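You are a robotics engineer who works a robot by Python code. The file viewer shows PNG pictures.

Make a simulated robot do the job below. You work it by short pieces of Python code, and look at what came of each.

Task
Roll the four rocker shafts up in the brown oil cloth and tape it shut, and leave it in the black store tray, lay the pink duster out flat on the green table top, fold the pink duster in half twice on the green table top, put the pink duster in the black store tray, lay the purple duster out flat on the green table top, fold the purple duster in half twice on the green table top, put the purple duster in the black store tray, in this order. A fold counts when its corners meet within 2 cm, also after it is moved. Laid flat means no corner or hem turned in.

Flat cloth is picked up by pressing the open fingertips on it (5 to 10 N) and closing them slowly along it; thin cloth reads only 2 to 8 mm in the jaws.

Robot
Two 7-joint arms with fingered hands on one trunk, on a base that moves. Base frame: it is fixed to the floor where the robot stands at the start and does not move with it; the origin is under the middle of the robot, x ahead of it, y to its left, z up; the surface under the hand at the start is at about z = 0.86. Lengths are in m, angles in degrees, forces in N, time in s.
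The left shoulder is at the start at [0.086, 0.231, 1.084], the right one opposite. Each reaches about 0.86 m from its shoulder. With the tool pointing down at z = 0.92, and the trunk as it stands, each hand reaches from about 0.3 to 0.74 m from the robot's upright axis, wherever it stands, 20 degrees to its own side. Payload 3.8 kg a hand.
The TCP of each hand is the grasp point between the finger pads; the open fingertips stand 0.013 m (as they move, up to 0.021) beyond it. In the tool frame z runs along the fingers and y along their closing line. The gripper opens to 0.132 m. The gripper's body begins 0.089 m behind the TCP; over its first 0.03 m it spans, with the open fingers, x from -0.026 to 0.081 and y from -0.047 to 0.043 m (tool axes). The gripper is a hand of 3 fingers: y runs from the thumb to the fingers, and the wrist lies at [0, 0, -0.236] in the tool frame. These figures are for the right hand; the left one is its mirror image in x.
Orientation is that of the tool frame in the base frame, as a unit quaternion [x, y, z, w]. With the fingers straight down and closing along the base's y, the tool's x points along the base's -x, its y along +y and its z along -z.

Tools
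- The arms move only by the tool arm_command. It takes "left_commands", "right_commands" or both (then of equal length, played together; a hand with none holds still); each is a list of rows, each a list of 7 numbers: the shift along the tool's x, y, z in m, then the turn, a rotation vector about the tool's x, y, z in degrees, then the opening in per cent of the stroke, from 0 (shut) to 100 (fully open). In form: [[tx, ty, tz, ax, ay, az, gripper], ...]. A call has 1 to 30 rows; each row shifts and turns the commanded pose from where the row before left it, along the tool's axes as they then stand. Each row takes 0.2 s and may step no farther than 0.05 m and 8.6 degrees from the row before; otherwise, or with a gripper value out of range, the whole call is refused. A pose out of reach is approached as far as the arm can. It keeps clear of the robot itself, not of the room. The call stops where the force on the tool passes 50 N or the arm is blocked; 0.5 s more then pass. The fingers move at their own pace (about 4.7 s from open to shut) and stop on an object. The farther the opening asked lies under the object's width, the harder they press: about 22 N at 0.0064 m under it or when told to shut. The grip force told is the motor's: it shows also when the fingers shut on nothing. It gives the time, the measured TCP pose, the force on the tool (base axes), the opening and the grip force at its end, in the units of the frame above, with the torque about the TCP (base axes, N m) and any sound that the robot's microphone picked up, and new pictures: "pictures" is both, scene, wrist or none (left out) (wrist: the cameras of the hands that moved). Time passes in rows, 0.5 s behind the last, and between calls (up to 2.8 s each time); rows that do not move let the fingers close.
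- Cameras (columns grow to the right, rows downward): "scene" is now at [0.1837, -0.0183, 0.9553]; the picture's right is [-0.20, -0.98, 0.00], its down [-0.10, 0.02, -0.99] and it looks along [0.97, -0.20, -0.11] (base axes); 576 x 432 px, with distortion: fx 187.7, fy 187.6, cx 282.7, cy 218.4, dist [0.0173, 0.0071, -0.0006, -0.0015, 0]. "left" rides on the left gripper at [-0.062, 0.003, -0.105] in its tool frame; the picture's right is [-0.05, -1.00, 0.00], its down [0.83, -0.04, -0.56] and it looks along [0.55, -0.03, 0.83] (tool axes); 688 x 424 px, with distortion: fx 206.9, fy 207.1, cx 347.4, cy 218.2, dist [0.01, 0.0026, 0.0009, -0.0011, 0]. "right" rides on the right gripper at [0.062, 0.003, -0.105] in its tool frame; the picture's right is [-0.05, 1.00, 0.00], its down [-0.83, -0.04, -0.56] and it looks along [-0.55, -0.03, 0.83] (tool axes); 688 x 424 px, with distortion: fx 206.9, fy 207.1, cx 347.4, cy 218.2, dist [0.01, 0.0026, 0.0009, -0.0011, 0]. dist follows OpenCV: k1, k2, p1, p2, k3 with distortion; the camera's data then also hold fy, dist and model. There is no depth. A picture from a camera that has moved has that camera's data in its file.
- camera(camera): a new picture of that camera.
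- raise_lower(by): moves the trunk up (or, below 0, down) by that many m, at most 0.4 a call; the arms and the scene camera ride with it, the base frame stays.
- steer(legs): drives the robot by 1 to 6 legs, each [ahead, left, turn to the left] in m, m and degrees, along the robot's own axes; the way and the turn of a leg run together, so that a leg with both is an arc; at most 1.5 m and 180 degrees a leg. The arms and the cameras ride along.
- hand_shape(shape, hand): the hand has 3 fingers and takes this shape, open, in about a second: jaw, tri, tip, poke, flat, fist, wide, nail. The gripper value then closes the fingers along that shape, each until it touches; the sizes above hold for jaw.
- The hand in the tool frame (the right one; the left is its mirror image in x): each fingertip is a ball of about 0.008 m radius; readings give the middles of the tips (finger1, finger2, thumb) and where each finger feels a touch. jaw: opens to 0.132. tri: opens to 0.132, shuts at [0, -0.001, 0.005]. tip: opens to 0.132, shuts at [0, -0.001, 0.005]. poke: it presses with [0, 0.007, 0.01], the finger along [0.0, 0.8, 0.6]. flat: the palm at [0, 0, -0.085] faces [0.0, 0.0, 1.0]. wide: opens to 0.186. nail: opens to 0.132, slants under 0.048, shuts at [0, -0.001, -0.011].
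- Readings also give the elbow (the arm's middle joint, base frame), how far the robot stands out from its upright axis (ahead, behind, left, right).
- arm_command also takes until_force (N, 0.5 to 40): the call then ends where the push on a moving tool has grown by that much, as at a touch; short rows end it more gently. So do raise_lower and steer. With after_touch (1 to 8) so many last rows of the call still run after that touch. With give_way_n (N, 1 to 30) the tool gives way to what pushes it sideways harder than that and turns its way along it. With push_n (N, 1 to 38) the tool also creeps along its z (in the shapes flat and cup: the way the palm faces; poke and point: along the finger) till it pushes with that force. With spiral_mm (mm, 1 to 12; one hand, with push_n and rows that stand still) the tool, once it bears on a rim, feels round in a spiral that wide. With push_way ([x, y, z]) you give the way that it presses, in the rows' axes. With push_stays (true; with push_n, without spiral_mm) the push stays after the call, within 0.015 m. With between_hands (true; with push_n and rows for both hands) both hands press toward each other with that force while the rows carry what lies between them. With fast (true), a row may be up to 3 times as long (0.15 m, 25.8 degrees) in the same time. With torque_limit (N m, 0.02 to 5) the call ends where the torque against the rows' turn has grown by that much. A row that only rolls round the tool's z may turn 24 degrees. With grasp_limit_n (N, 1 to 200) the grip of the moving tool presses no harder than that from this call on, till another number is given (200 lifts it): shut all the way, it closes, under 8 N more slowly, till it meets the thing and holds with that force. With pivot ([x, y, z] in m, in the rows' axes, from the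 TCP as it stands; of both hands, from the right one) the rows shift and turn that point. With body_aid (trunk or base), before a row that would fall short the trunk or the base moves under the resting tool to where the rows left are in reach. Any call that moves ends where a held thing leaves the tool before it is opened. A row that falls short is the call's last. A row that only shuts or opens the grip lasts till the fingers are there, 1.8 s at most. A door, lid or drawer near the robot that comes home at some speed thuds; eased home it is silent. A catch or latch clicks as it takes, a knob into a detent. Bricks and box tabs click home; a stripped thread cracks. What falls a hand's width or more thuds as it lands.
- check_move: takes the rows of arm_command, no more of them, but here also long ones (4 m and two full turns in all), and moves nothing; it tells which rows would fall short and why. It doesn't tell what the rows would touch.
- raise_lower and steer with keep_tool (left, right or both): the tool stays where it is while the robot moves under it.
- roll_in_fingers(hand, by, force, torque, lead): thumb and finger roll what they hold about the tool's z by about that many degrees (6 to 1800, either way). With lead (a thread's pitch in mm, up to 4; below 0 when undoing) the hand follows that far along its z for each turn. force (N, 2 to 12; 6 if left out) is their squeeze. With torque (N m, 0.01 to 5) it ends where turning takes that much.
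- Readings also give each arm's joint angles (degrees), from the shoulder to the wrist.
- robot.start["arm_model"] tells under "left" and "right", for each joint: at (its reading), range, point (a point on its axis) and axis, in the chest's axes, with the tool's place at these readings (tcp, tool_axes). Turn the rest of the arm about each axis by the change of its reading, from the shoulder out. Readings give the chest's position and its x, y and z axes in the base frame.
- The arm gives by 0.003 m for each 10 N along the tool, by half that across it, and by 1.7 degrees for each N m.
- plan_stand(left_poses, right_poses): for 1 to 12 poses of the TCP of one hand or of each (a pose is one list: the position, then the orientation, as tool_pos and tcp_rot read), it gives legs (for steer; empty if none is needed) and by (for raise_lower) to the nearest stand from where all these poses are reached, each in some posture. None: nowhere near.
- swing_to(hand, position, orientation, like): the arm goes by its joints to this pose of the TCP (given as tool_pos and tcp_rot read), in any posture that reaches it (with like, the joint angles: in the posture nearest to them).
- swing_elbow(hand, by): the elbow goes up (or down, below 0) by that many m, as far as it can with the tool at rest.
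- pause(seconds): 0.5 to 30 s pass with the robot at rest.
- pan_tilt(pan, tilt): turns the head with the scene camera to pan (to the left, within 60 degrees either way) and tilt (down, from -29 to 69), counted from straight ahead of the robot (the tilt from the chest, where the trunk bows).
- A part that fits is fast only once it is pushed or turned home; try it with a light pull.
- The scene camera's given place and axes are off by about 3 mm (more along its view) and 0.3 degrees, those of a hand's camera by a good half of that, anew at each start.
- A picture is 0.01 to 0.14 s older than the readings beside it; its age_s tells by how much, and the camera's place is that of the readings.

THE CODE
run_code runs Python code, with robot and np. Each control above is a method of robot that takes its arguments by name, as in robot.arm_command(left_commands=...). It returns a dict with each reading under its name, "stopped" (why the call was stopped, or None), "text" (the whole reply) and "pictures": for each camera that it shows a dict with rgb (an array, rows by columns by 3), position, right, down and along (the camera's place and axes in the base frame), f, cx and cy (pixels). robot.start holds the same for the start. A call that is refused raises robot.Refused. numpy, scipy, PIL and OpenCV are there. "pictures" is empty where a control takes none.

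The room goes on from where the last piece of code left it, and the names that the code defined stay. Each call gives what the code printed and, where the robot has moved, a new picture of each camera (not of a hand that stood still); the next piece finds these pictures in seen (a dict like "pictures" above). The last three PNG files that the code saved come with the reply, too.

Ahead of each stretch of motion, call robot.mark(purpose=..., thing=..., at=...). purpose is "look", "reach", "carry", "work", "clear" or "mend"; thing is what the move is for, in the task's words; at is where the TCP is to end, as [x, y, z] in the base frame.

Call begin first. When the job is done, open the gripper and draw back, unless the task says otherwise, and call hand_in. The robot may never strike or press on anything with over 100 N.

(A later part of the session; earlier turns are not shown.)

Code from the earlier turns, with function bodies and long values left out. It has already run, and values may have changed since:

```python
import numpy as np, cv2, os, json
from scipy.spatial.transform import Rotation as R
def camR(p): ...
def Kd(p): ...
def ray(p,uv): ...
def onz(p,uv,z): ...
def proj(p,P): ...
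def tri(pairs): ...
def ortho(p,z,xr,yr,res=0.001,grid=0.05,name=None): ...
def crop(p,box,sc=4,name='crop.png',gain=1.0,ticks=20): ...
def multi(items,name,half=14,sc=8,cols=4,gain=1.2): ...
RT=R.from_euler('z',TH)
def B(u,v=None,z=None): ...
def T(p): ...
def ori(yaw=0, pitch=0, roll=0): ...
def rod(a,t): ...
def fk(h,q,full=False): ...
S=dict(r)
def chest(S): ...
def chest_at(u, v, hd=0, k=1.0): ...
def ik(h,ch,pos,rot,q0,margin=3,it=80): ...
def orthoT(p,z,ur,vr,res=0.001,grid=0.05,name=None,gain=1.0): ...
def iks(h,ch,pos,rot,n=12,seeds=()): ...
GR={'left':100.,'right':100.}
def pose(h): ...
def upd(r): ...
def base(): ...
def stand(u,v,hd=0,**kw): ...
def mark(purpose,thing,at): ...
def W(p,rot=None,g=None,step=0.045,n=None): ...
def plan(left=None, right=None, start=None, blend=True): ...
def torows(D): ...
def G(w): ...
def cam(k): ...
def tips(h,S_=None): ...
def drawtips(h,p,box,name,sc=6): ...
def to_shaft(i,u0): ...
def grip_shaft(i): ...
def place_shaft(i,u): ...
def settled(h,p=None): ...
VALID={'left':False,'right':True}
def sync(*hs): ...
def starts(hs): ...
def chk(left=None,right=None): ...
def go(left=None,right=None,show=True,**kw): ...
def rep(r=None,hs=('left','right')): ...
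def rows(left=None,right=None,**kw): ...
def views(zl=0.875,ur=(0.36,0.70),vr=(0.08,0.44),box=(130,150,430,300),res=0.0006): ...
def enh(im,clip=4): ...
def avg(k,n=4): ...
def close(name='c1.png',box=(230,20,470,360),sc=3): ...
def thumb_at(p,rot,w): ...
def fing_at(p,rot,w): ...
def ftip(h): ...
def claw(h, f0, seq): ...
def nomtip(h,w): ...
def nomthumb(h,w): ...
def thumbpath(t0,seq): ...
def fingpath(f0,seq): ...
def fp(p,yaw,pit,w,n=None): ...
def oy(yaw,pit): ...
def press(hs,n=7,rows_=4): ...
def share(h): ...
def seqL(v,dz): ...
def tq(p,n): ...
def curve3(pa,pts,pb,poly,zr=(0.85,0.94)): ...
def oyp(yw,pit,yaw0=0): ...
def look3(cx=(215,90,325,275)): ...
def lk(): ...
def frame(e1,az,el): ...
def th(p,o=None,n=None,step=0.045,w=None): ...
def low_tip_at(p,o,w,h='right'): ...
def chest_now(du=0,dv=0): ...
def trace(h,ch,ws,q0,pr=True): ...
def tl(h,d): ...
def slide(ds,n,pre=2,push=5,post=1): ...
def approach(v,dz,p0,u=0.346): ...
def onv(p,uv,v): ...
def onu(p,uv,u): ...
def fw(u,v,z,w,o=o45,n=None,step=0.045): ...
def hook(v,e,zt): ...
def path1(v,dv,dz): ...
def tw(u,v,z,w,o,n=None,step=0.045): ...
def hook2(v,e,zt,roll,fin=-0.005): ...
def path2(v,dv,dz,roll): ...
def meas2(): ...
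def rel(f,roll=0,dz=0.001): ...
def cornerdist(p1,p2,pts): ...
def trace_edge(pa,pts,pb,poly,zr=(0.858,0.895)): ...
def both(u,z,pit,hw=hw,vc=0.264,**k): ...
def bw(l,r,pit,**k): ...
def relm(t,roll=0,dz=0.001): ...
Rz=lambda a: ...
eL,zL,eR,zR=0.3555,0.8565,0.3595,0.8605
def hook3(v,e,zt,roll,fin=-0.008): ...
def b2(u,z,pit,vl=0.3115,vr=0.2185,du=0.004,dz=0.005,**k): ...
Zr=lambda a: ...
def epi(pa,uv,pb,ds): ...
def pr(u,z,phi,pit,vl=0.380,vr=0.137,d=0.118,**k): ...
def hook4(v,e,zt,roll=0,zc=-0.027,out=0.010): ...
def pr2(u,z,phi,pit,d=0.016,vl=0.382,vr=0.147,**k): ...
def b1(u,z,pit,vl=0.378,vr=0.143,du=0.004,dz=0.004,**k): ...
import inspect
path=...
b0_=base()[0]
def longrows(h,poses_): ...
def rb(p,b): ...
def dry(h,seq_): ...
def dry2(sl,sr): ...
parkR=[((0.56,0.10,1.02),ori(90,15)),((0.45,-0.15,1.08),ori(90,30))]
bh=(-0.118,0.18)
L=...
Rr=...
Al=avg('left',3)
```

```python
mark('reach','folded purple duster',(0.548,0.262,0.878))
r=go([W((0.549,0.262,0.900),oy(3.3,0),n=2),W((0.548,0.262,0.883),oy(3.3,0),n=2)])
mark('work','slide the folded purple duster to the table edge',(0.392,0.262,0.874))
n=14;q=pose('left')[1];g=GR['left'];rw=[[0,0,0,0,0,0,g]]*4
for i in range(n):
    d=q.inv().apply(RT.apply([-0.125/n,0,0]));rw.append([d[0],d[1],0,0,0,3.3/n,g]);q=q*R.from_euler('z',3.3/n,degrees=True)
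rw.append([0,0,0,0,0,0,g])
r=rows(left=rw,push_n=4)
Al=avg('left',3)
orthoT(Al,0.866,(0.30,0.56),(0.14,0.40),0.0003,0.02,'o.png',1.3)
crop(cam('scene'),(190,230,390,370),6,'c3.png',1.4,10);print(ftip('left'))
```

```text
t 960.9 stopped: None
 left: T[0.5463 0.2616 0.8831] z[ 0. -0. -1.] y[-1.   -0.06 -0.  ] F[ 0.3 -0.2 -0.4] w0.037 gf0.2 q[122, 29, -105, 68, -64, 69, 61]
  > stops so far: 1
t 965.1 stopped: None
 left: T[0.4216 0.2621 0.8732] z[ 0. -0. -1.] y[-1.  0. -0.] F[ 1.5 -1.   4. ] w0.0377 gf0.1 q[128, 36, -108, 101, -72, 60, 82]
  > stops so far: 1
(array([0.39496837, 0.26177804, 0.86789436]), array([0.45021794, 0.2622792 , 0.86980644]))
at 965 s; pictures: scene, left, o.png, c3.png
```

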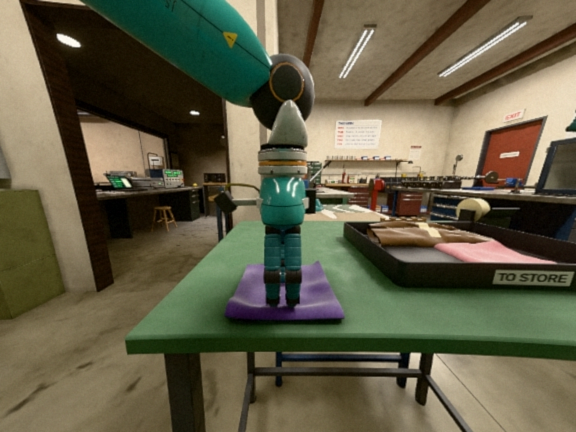

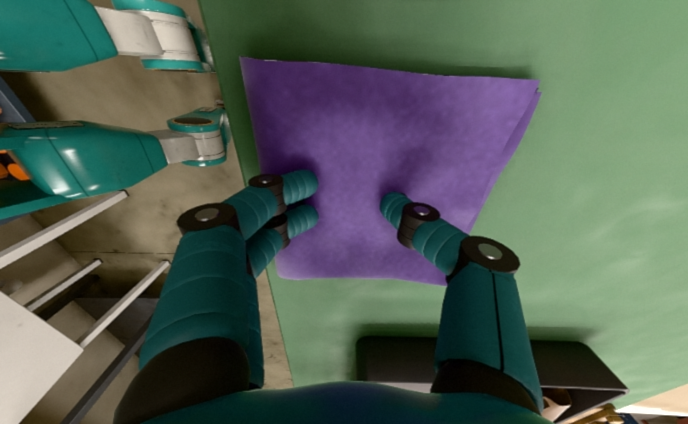

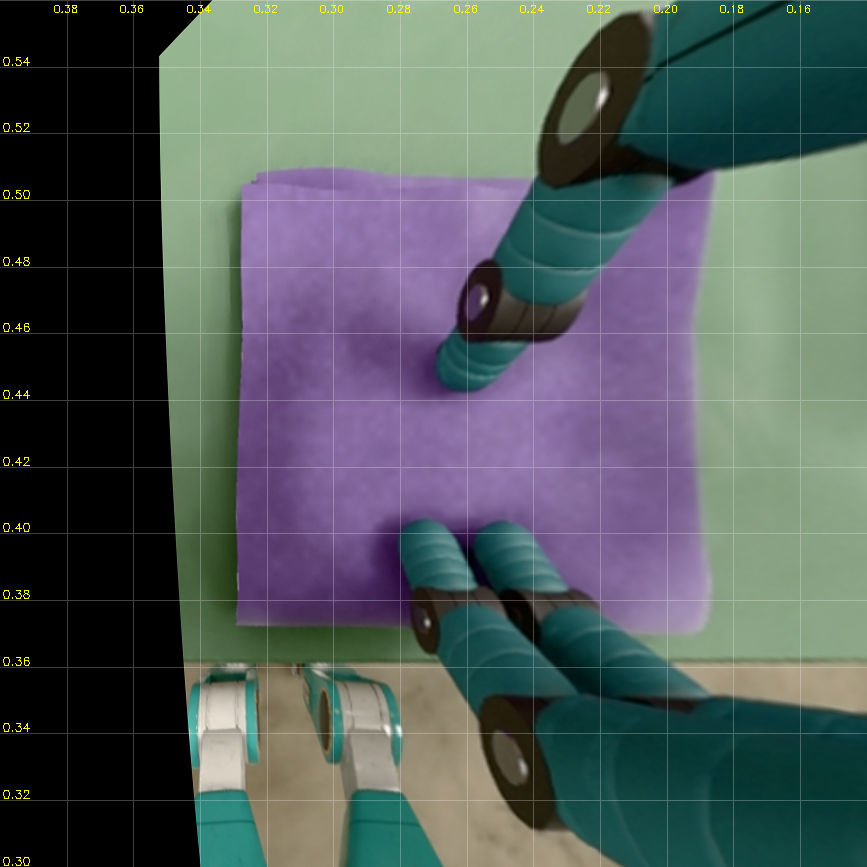

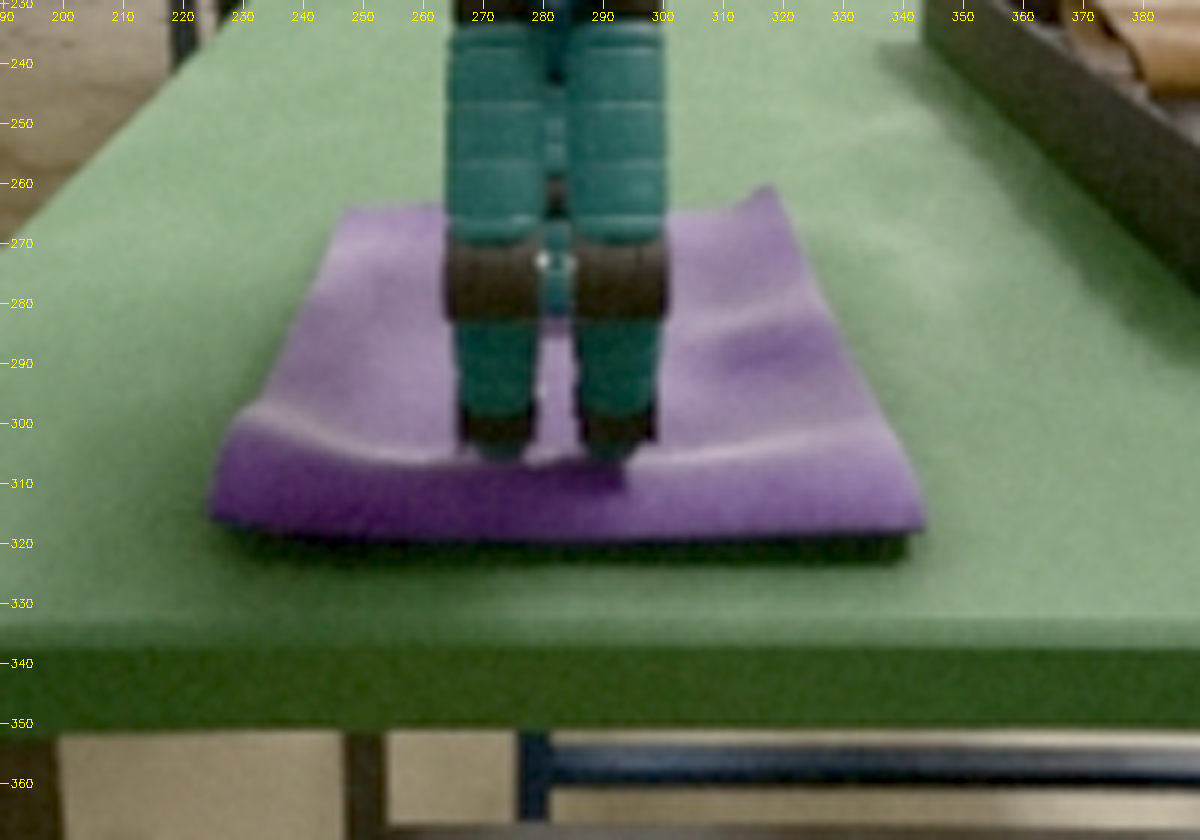

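```python
p,q=pose('left');g=GR['left'];th0=ftip('left')[1];loc=q.inv().apply(RT.apply(th0-p))
rw=[[0,0,0,0,0,0,g]]*2
for du_,pit in [(0.007,0),(0.014,-1.5),(0.021,-4),(0.028,-7),(0.034,-7),(0.040,-7),(0.045,-7)]:
    q2=ori(90,pit);p2=th0+[-du_,0,0]-RT.inv().apply(q2.apply(loc))
    rw.append([*q.inv().apply(RT.apply(p2-p)),*np.degrees((q.inv()*q2).as_rotvec()),g]);p,q=p2,q2
rw.append([0,0,0,0,0,0,g])
r=rows(left=rw,push_n=3.5)
Al=avg('left',3)
orthoT(Al,0.863,(0.28,0.54),(0.14,0.40),0.0003,0.02,'o.png',1.3)
crop(cam('scene'),(190,250,390,390),6,'c3.png',1.4,10);print(ftip('left'))
```

```text
t 967.3 stopped: None
 left: T[0.3768 0.2617 0.8751] z[-0.12 -0.   -0.99] y[-0.99  0.    0.12] F[ 1.3 -0.3  2.6] w0.0278 gf0.7 q[127, 37, -106, 104, -67, 62, 83]
  > stops so far: 1
(array([0.35581888, 0.26188864, 0.87250232]), array([0.39951656, 0.26147401, 0.86777943]))
at 967 s; pictures: scene, left, o.png, c3.png
```

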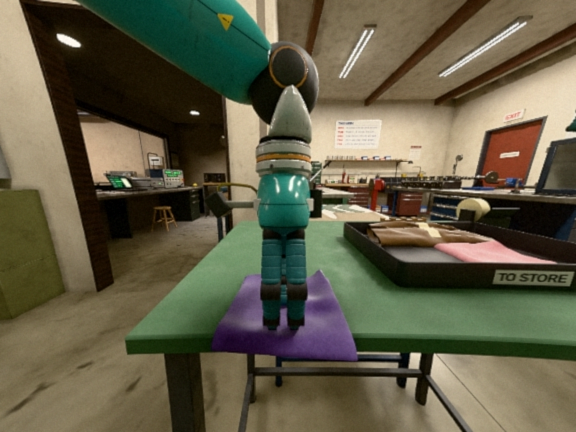

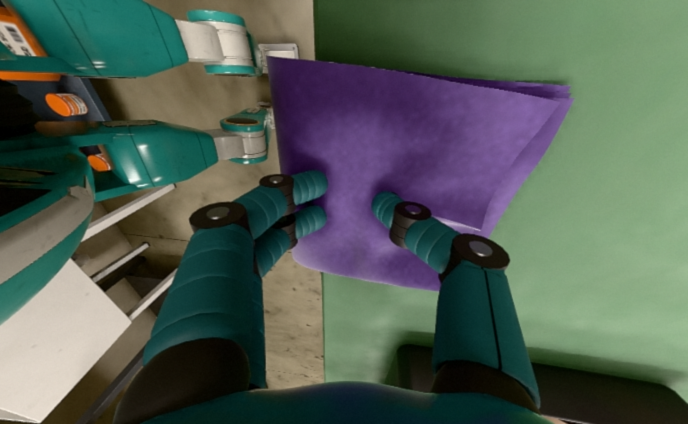

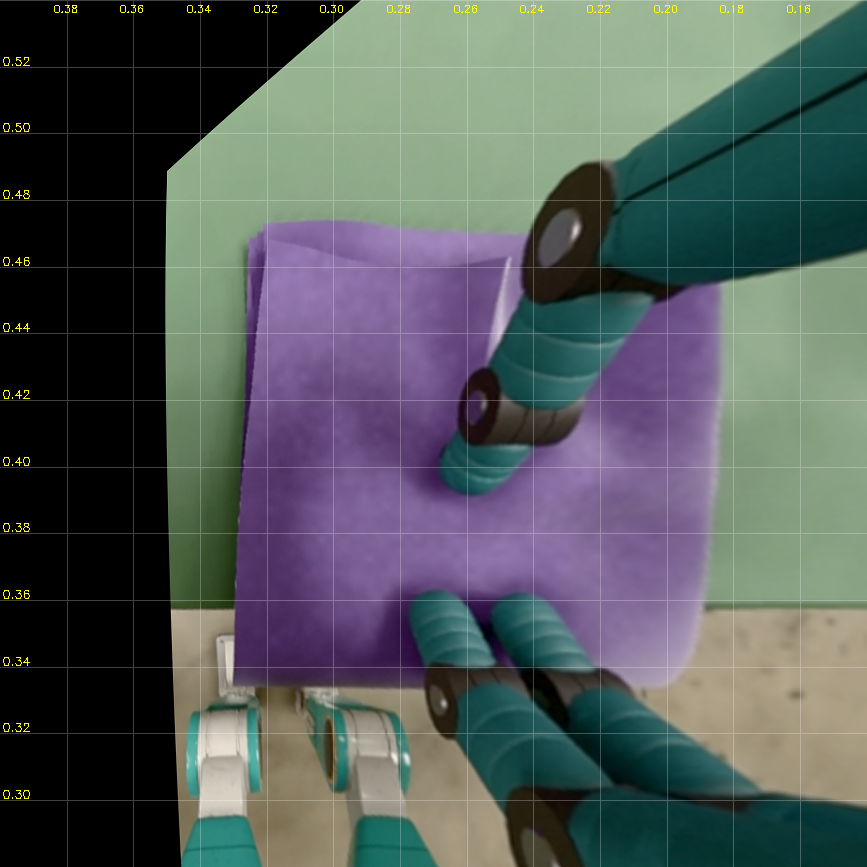

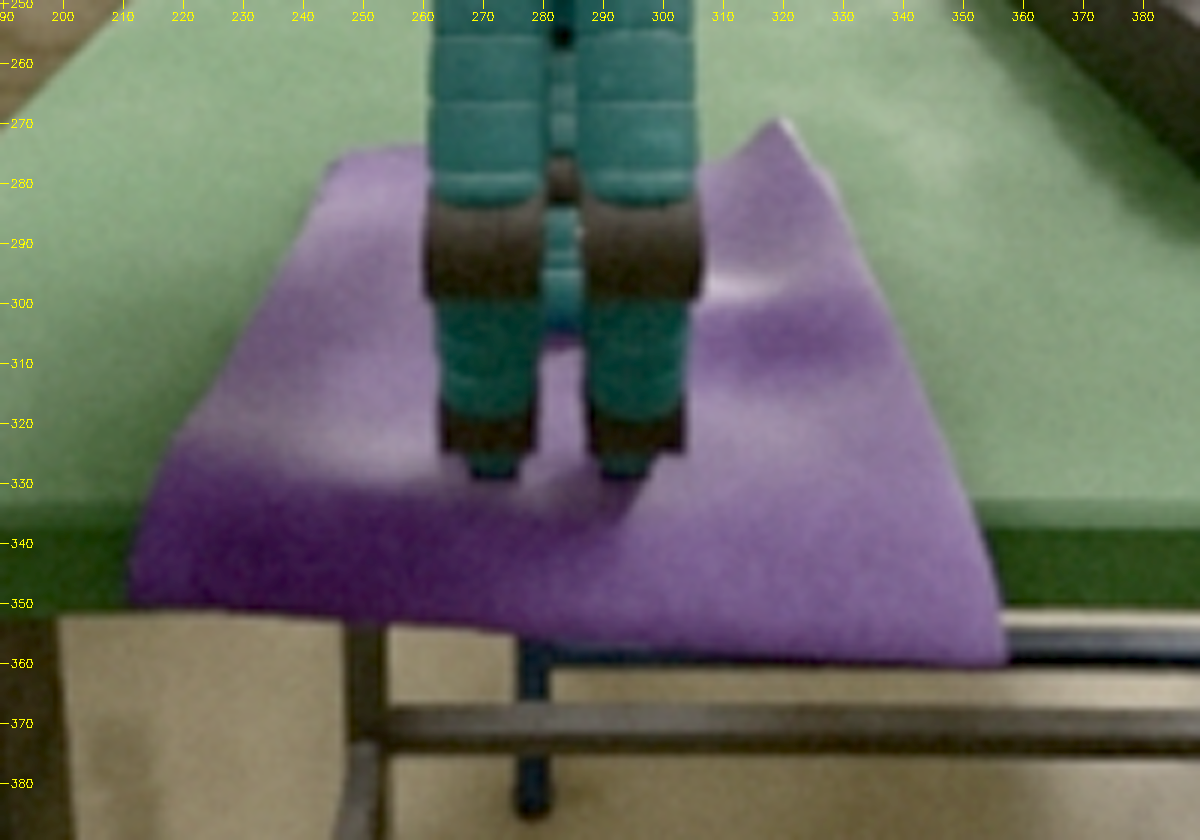

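```python
mark('reach','crease of the folded purple duster',(0.337,0.262,0.90))
r=go([W((0.380,0.262,0.895),ori(90,-5),G(0.036),n=2),W((0.415,0.262,0.935),ori(90,22),G(0.066),n=4)])
r=stand(-0.112,0.266);VALID['left']=VALID['right']=False;sync()
L=[fw(eL-0.046,0.262,zL+0.014,0.070,ori(90,45))]
if chk(L): r=go(L)
Al=avg('left',3)
orthoT(Al,0.863,(0.28,0.54),(0.14,0.40),0.0003,0.02,'o.png',1.3)
crop(Al,(230,80,520,330),4,'c1.png',1.4,20)
crop(cam('scene'),(200,230,380,330),6,'c3.png',1.4,10);print(ftip('left'))
```

```text
t 969.1 stopped: None
 left: T[0.4152 0.2622 0.9346] z[ 0.37 -0.   -0.93] y[-0.93 -0.   -0.37] F[ 0.4 -0.7 -0.3] w0.0651 gf0.1 q[143, 37, -111, 120, -93, 57, 111]
  > stops so far: 1
base (array([-0.1059,  0.2641]), np.float64(0.0))
3 ['every row is in reach']
t 971.6 stopped: None
 left: T[0.337  0.2622 0.9039] z[ 0.71  0.   -0.71] y[-0.71  0.   -0.71] F[ 0.2 -0.7  0. ] w0.0684 gf0.2 q[141, 24, -119, 127, -126, 71, 145]
  > stops so far: 1
(array([0.31135739, 0.26242271, 0.87070728]), array([0.37042153, 0.26239818, 0.93219915]))
at 972 s; pictures: scene, right, left, o.png, c1.png, c3.png
```

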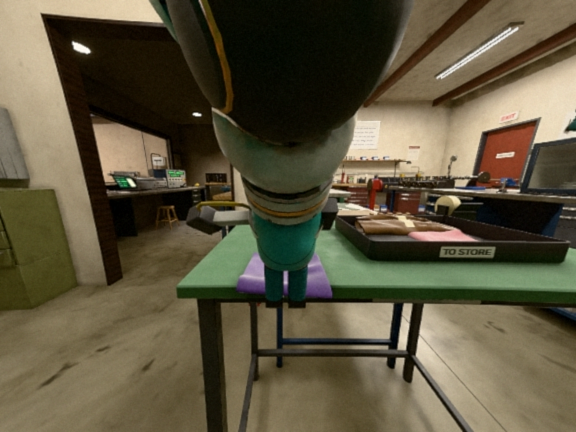

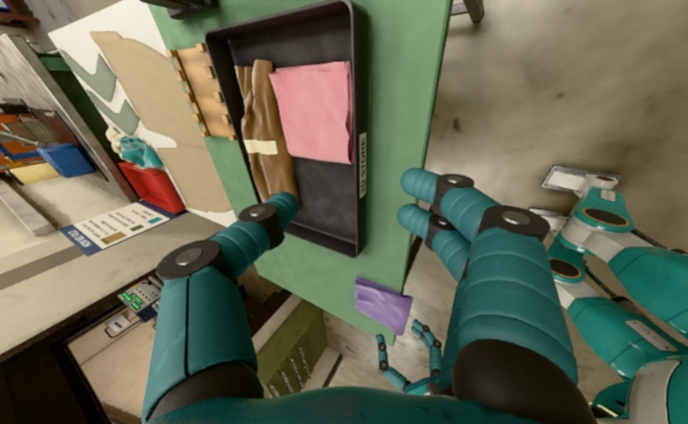

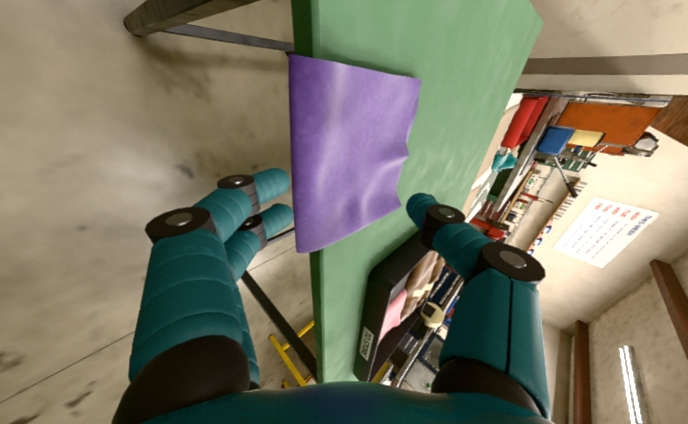

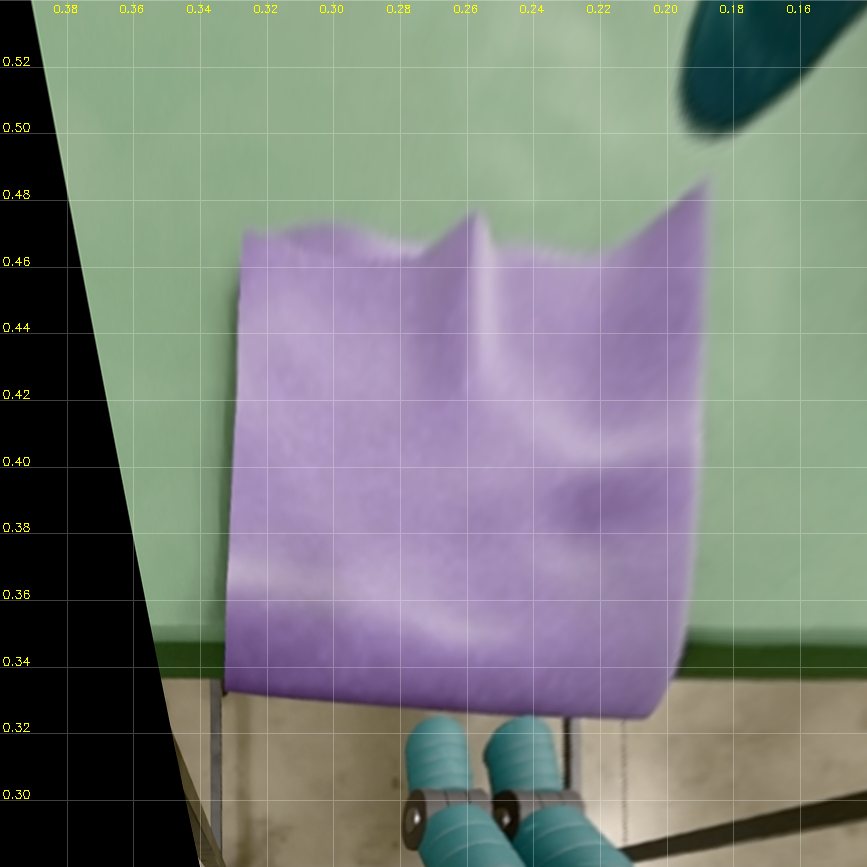

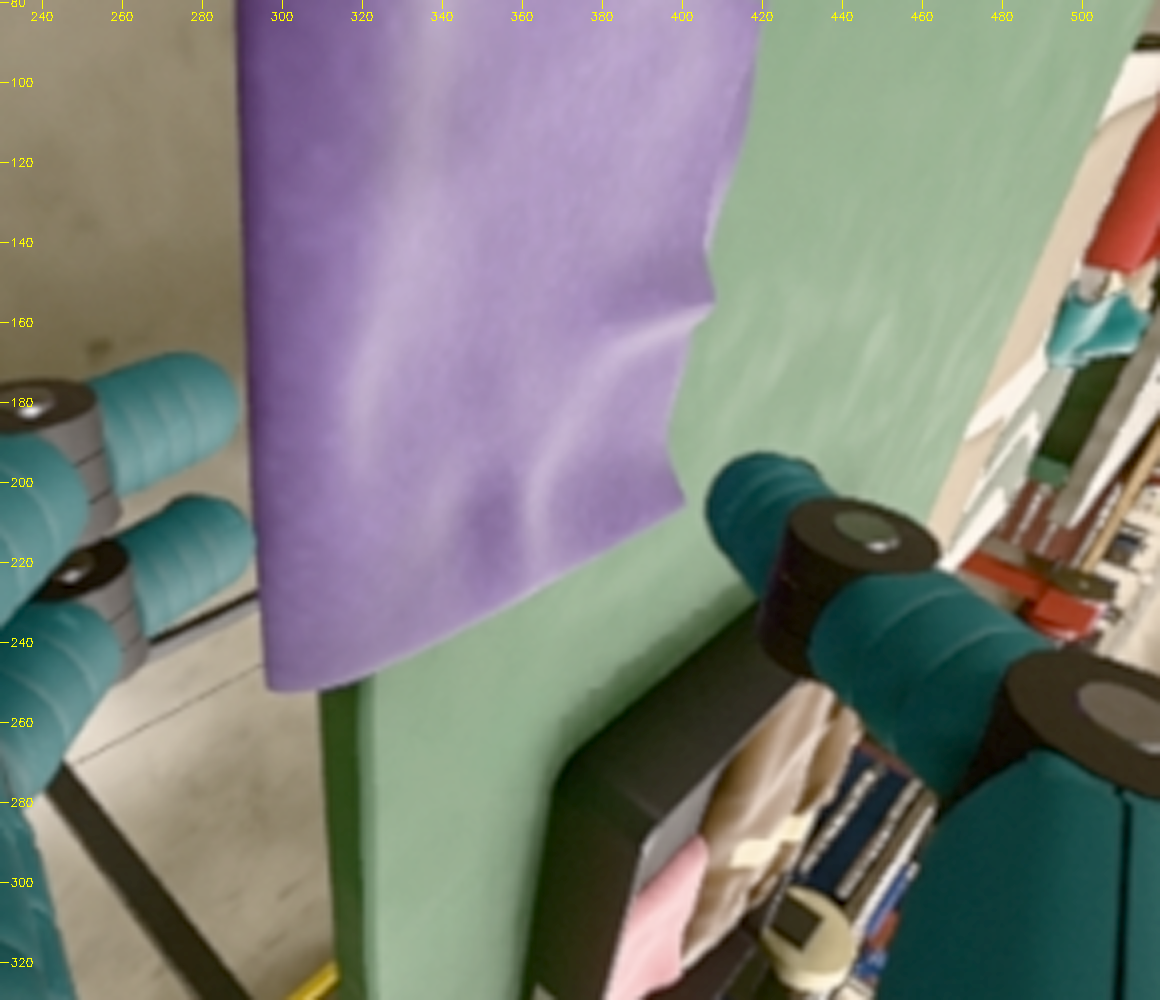

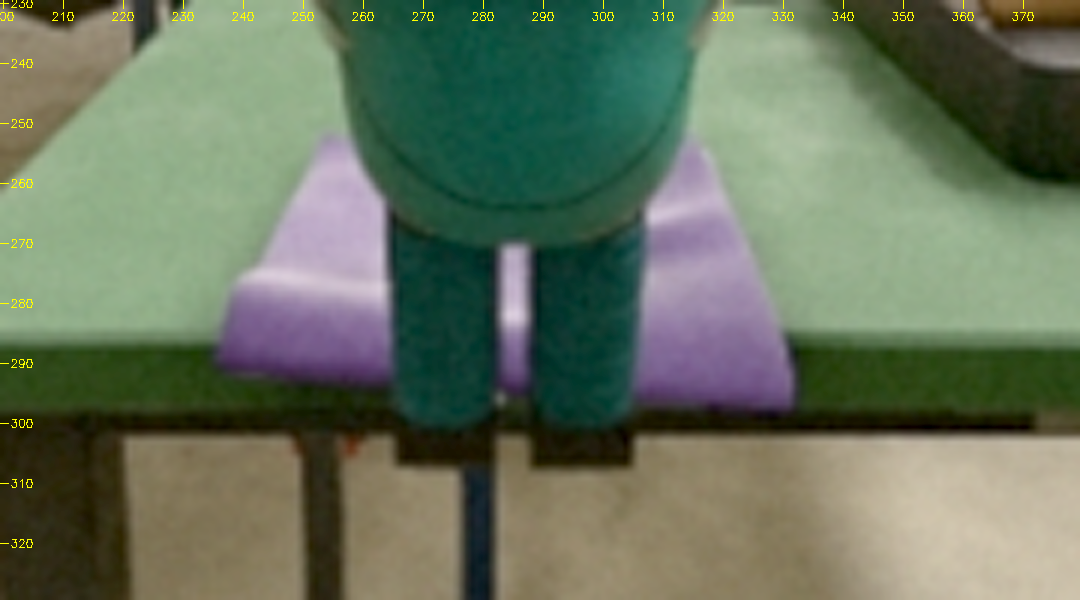

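```python
mark('reach','crease of the folded purple duster',(0.353,0.262,0.877))
hl=hook3(0.262,eL,zL,0,fin=-0.007)
if chk(hl): r=go(hl)
Al=avg('left',3)
crop(Al,(230,40,520,330),4,'c1.png',1.4,20)
crop(cam('scene'),(200,230,380,330),6,'c3.png',1.4,10);print(ftip('left'))
```

```text
18 ['every row is in reach']
t 975.6 stopped: None
 left: T[0.3534 0.2622 0.8755] z[ 0.71  0.   -0.71] y[-0.71  0.   -0.71] F[ 0.3 -0.7 -0.2] w0.0063 gf14.7 q[137, 23, -121, 123, -129, 70, 145]
  > stops so far: 1
(array([0.35008306, 0.26209732, 0.86684441]), array([0.35876885, 0.26224908, 0.87831771]))
at 976 s; pictures: scene, left, c1.png, c3.png
```

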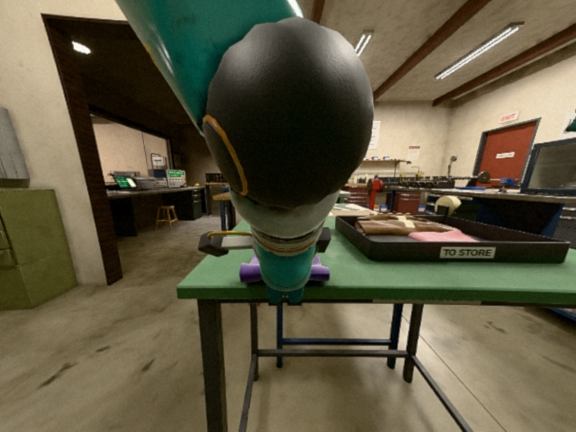

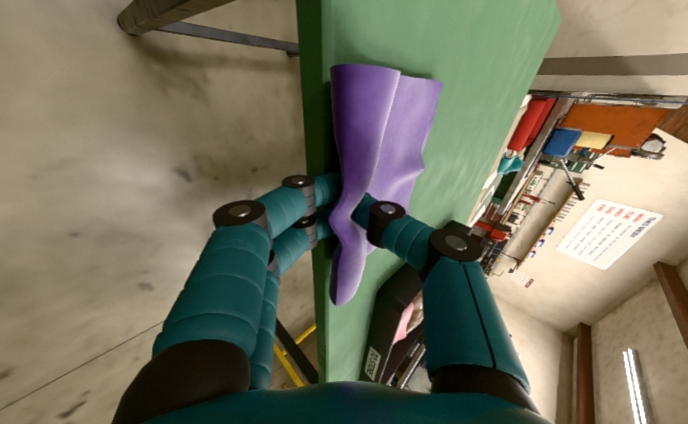

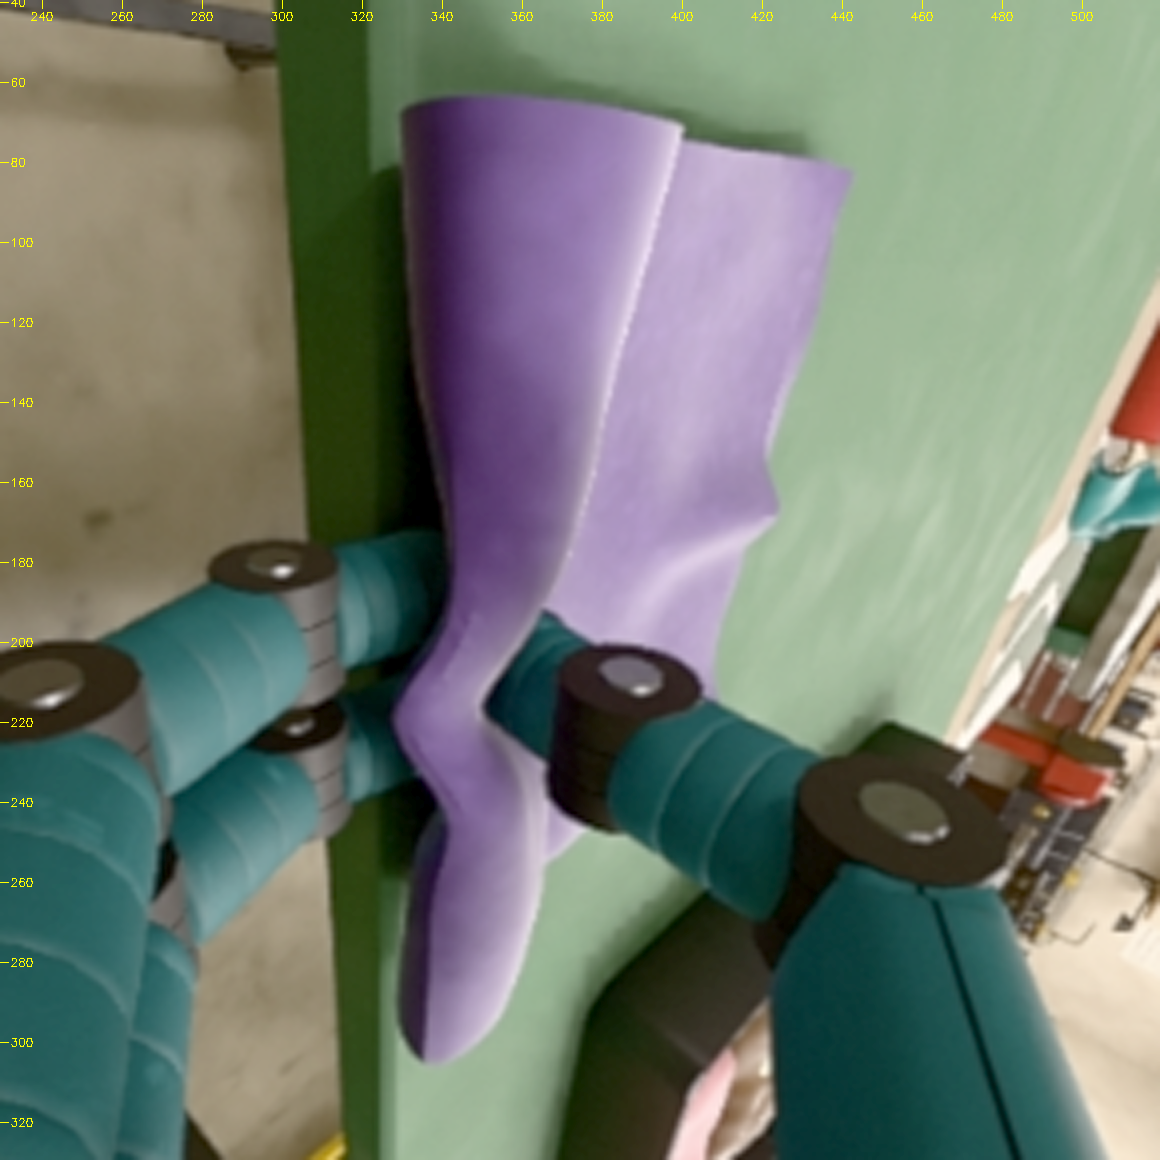

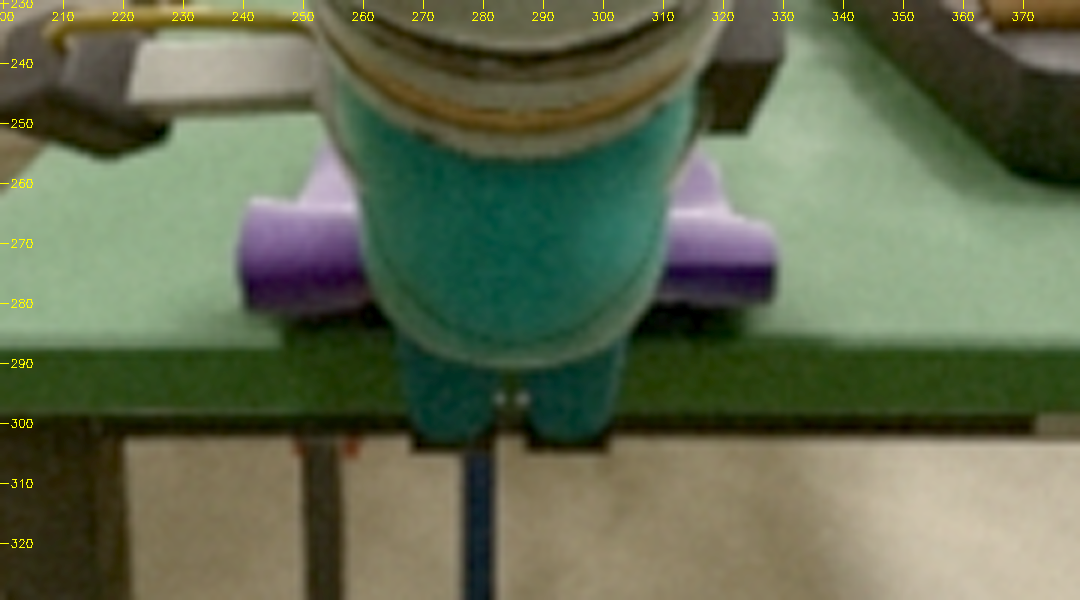

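```python
mark('carry','folded purple duster to the black store tray',(0.535,-0.047,0.897))
L=[W((0.358,0.262,0.915),ori(90,44),0,n=3),W((0.380,0.262,0.97),ori(90,38),n=3),W((0.41,0.262,1.025),ori(90,30),n=4)]
if chk(L): r=go(L)
Al=avg('left',3);Ar=avg('right',3)
crop(Al,(230,40,520,330),3,'c1.png',1.4,20)
crop(Ar,(320,270,480,410),6,'c2.png',1.4,10)
crop(cam('scene'),(200,170,380,310),6,'c3.png',1.6,10);print(ftip('left'))
```

```text
10 ['every row is in reach']
t 978.0 stopped: None
 left: T[0.4101 0.2623 1.025 ] z[ 0.5  -0.01 -0.87] y[-0.87  0.   -0.5 ] F[ 0.2 -0.6 -0.7] w0.0033 gf21.6 q[149, 40, -112, 107, -86, 58, 94]
  > stops so far: 1
(array([0.40551571, 0.26189746, 1.01803801]), array([0.4160329 , 0.26240456, 1.02632937]))
at 980 s; pictures: scene, left, c1.png, c2.png, c3.png
```

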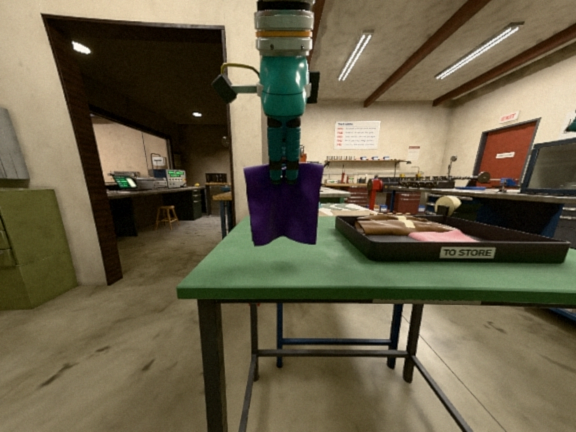

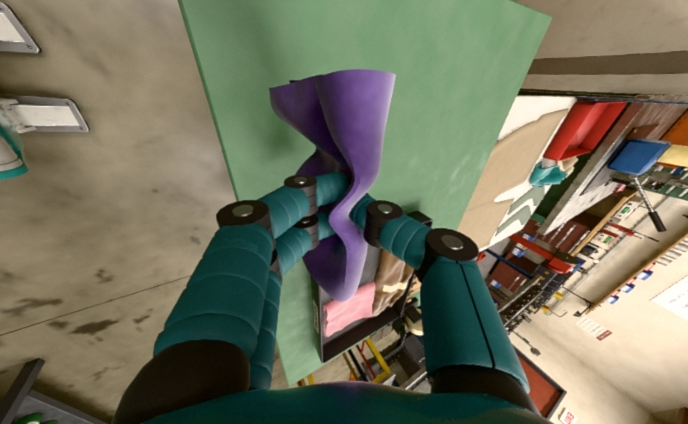

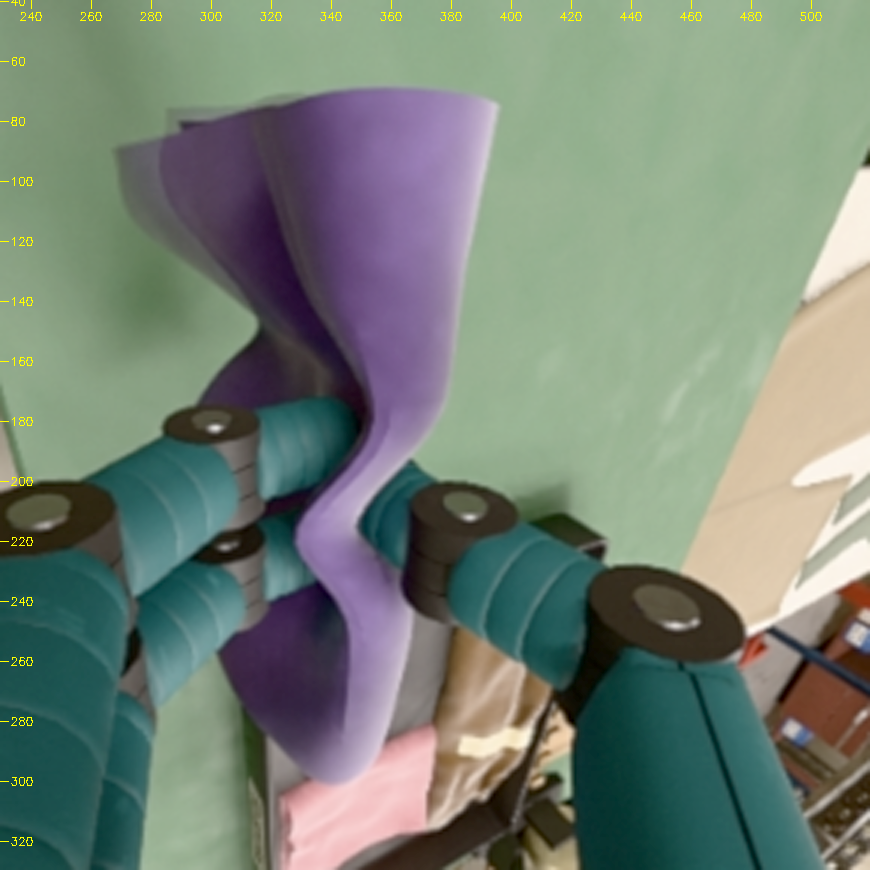

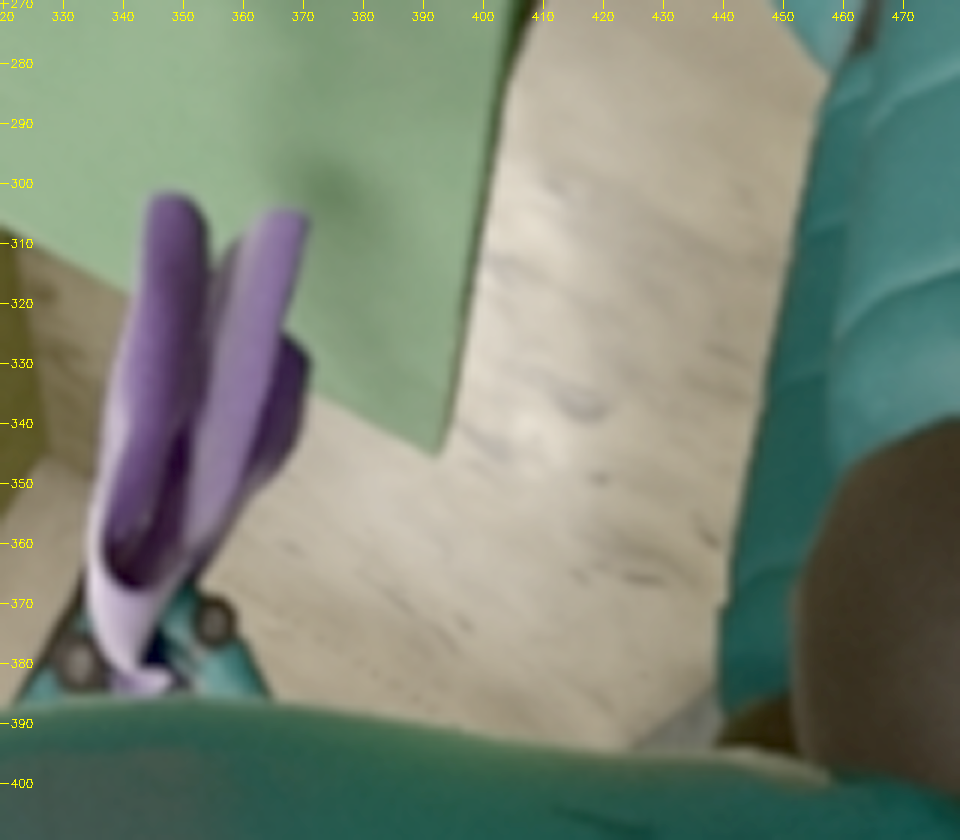

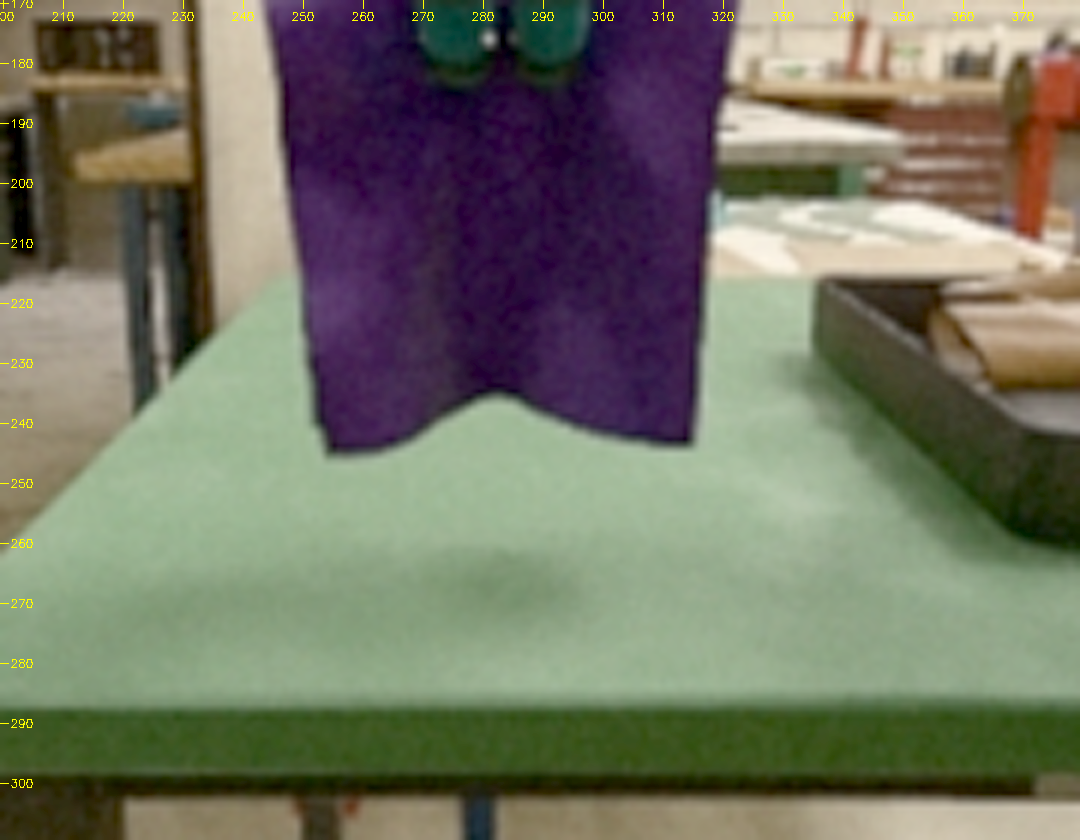

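```python
b0_=base()[0];print(b0_,pose('right')[0])
for bt in [(0.02,-0.06),(0.0,-0.10),(-0.02,-0.12),(-0.02,-0.16),(0.0,-0.14),(0.02,-0.12),(0.03,-0.10)]:
    sq=[(rb((0.41,0.262,1.025),bt),ori(90,30)),(rb((0.48,0.21,1.02),bt),oy(45,30)),(rb((0.535,0.14,1.01),bt),oy(90,30))]+[(rb((0.535,v,z),bt),oy(90,p)) for v,z,p in path]+[(rb((0.535,-0.075,0.915),bt),oy(90,45)),(rb((0.535,-0.10,0.93),bt),oy(90,40)),(rb((0.535,-0.10,1.0),bt),oy(90,30))]
    print(bt,dry('left',sq))
```

```text
[-0.1062  0.2642] [ 0.35733068 -0.14837384  1.081     ]
(0.02, -0.06) ['every row is in reach']
(0.0, -0.1) ['every row is in reach']
(-0.02, -0.12) ['every row is in reach']
(-0.02, -0.16) ['every row is in reach']
(0.0, -0.14) ['every row is in reach']
(0.02, -0.12) ['every row is in reach']
(0.03, -0.1) ['every row is in reach']
at 980 s; pictures: scene
```

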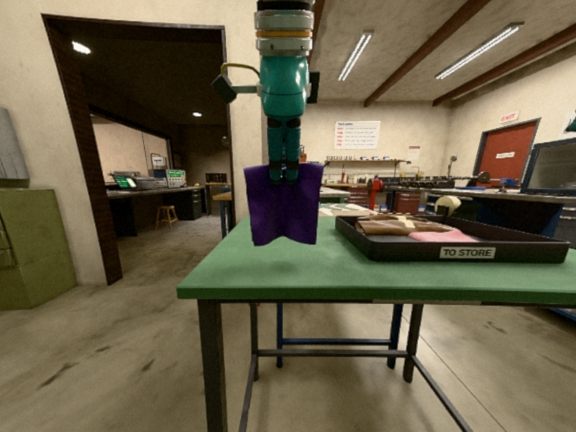

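```python
r=stand(0.0,-0.085,keep_tool='left');VALID['left']=VALID['right']=False;print(r['stopped'],pose('left')[0],pose('right')[0],S['left_gripper_width'])
if not r['stopped']:
    sync()
    L=[W((0.48,0.215,1.02),oy(45,30),n=7),W((0.533,0.140,1.005),oy(90,30),n=8),W(None,None,n=2)]
    if chk(L): r=go(L)
Al=cam('left');As=cam('scene')
crop(As,(100,150,380,330),4,'c3.png',1.6,20)
orthoT(Al,0.905,(0.40,0.72),(-0.12,0.26),0.0004,0.02,'o.png',1.3)
```

```text
base (array([-0.0038, -0.0881]), np.float64(-0.2))
None [0.40974421 0.26032334 1.0248    ] [ 0.46223818 -0.49936367  1.0811    ] 0.0033
17 ['every row is in reach']
t 992.2 stopped: None
 left: T[0.5335 0.1404 1.0043] z[-0.    0.5  -0.87] y[ 0.   -0.87 -0.5 ] F[ 0.2 -0.7 -0.3] w0.0033 gf22.1 q[136, 49, -115, 87, -74, 93, 144]
  > stops so far: 1
at 994 s; pictures: scene, right, left, c3.png, o.png
```

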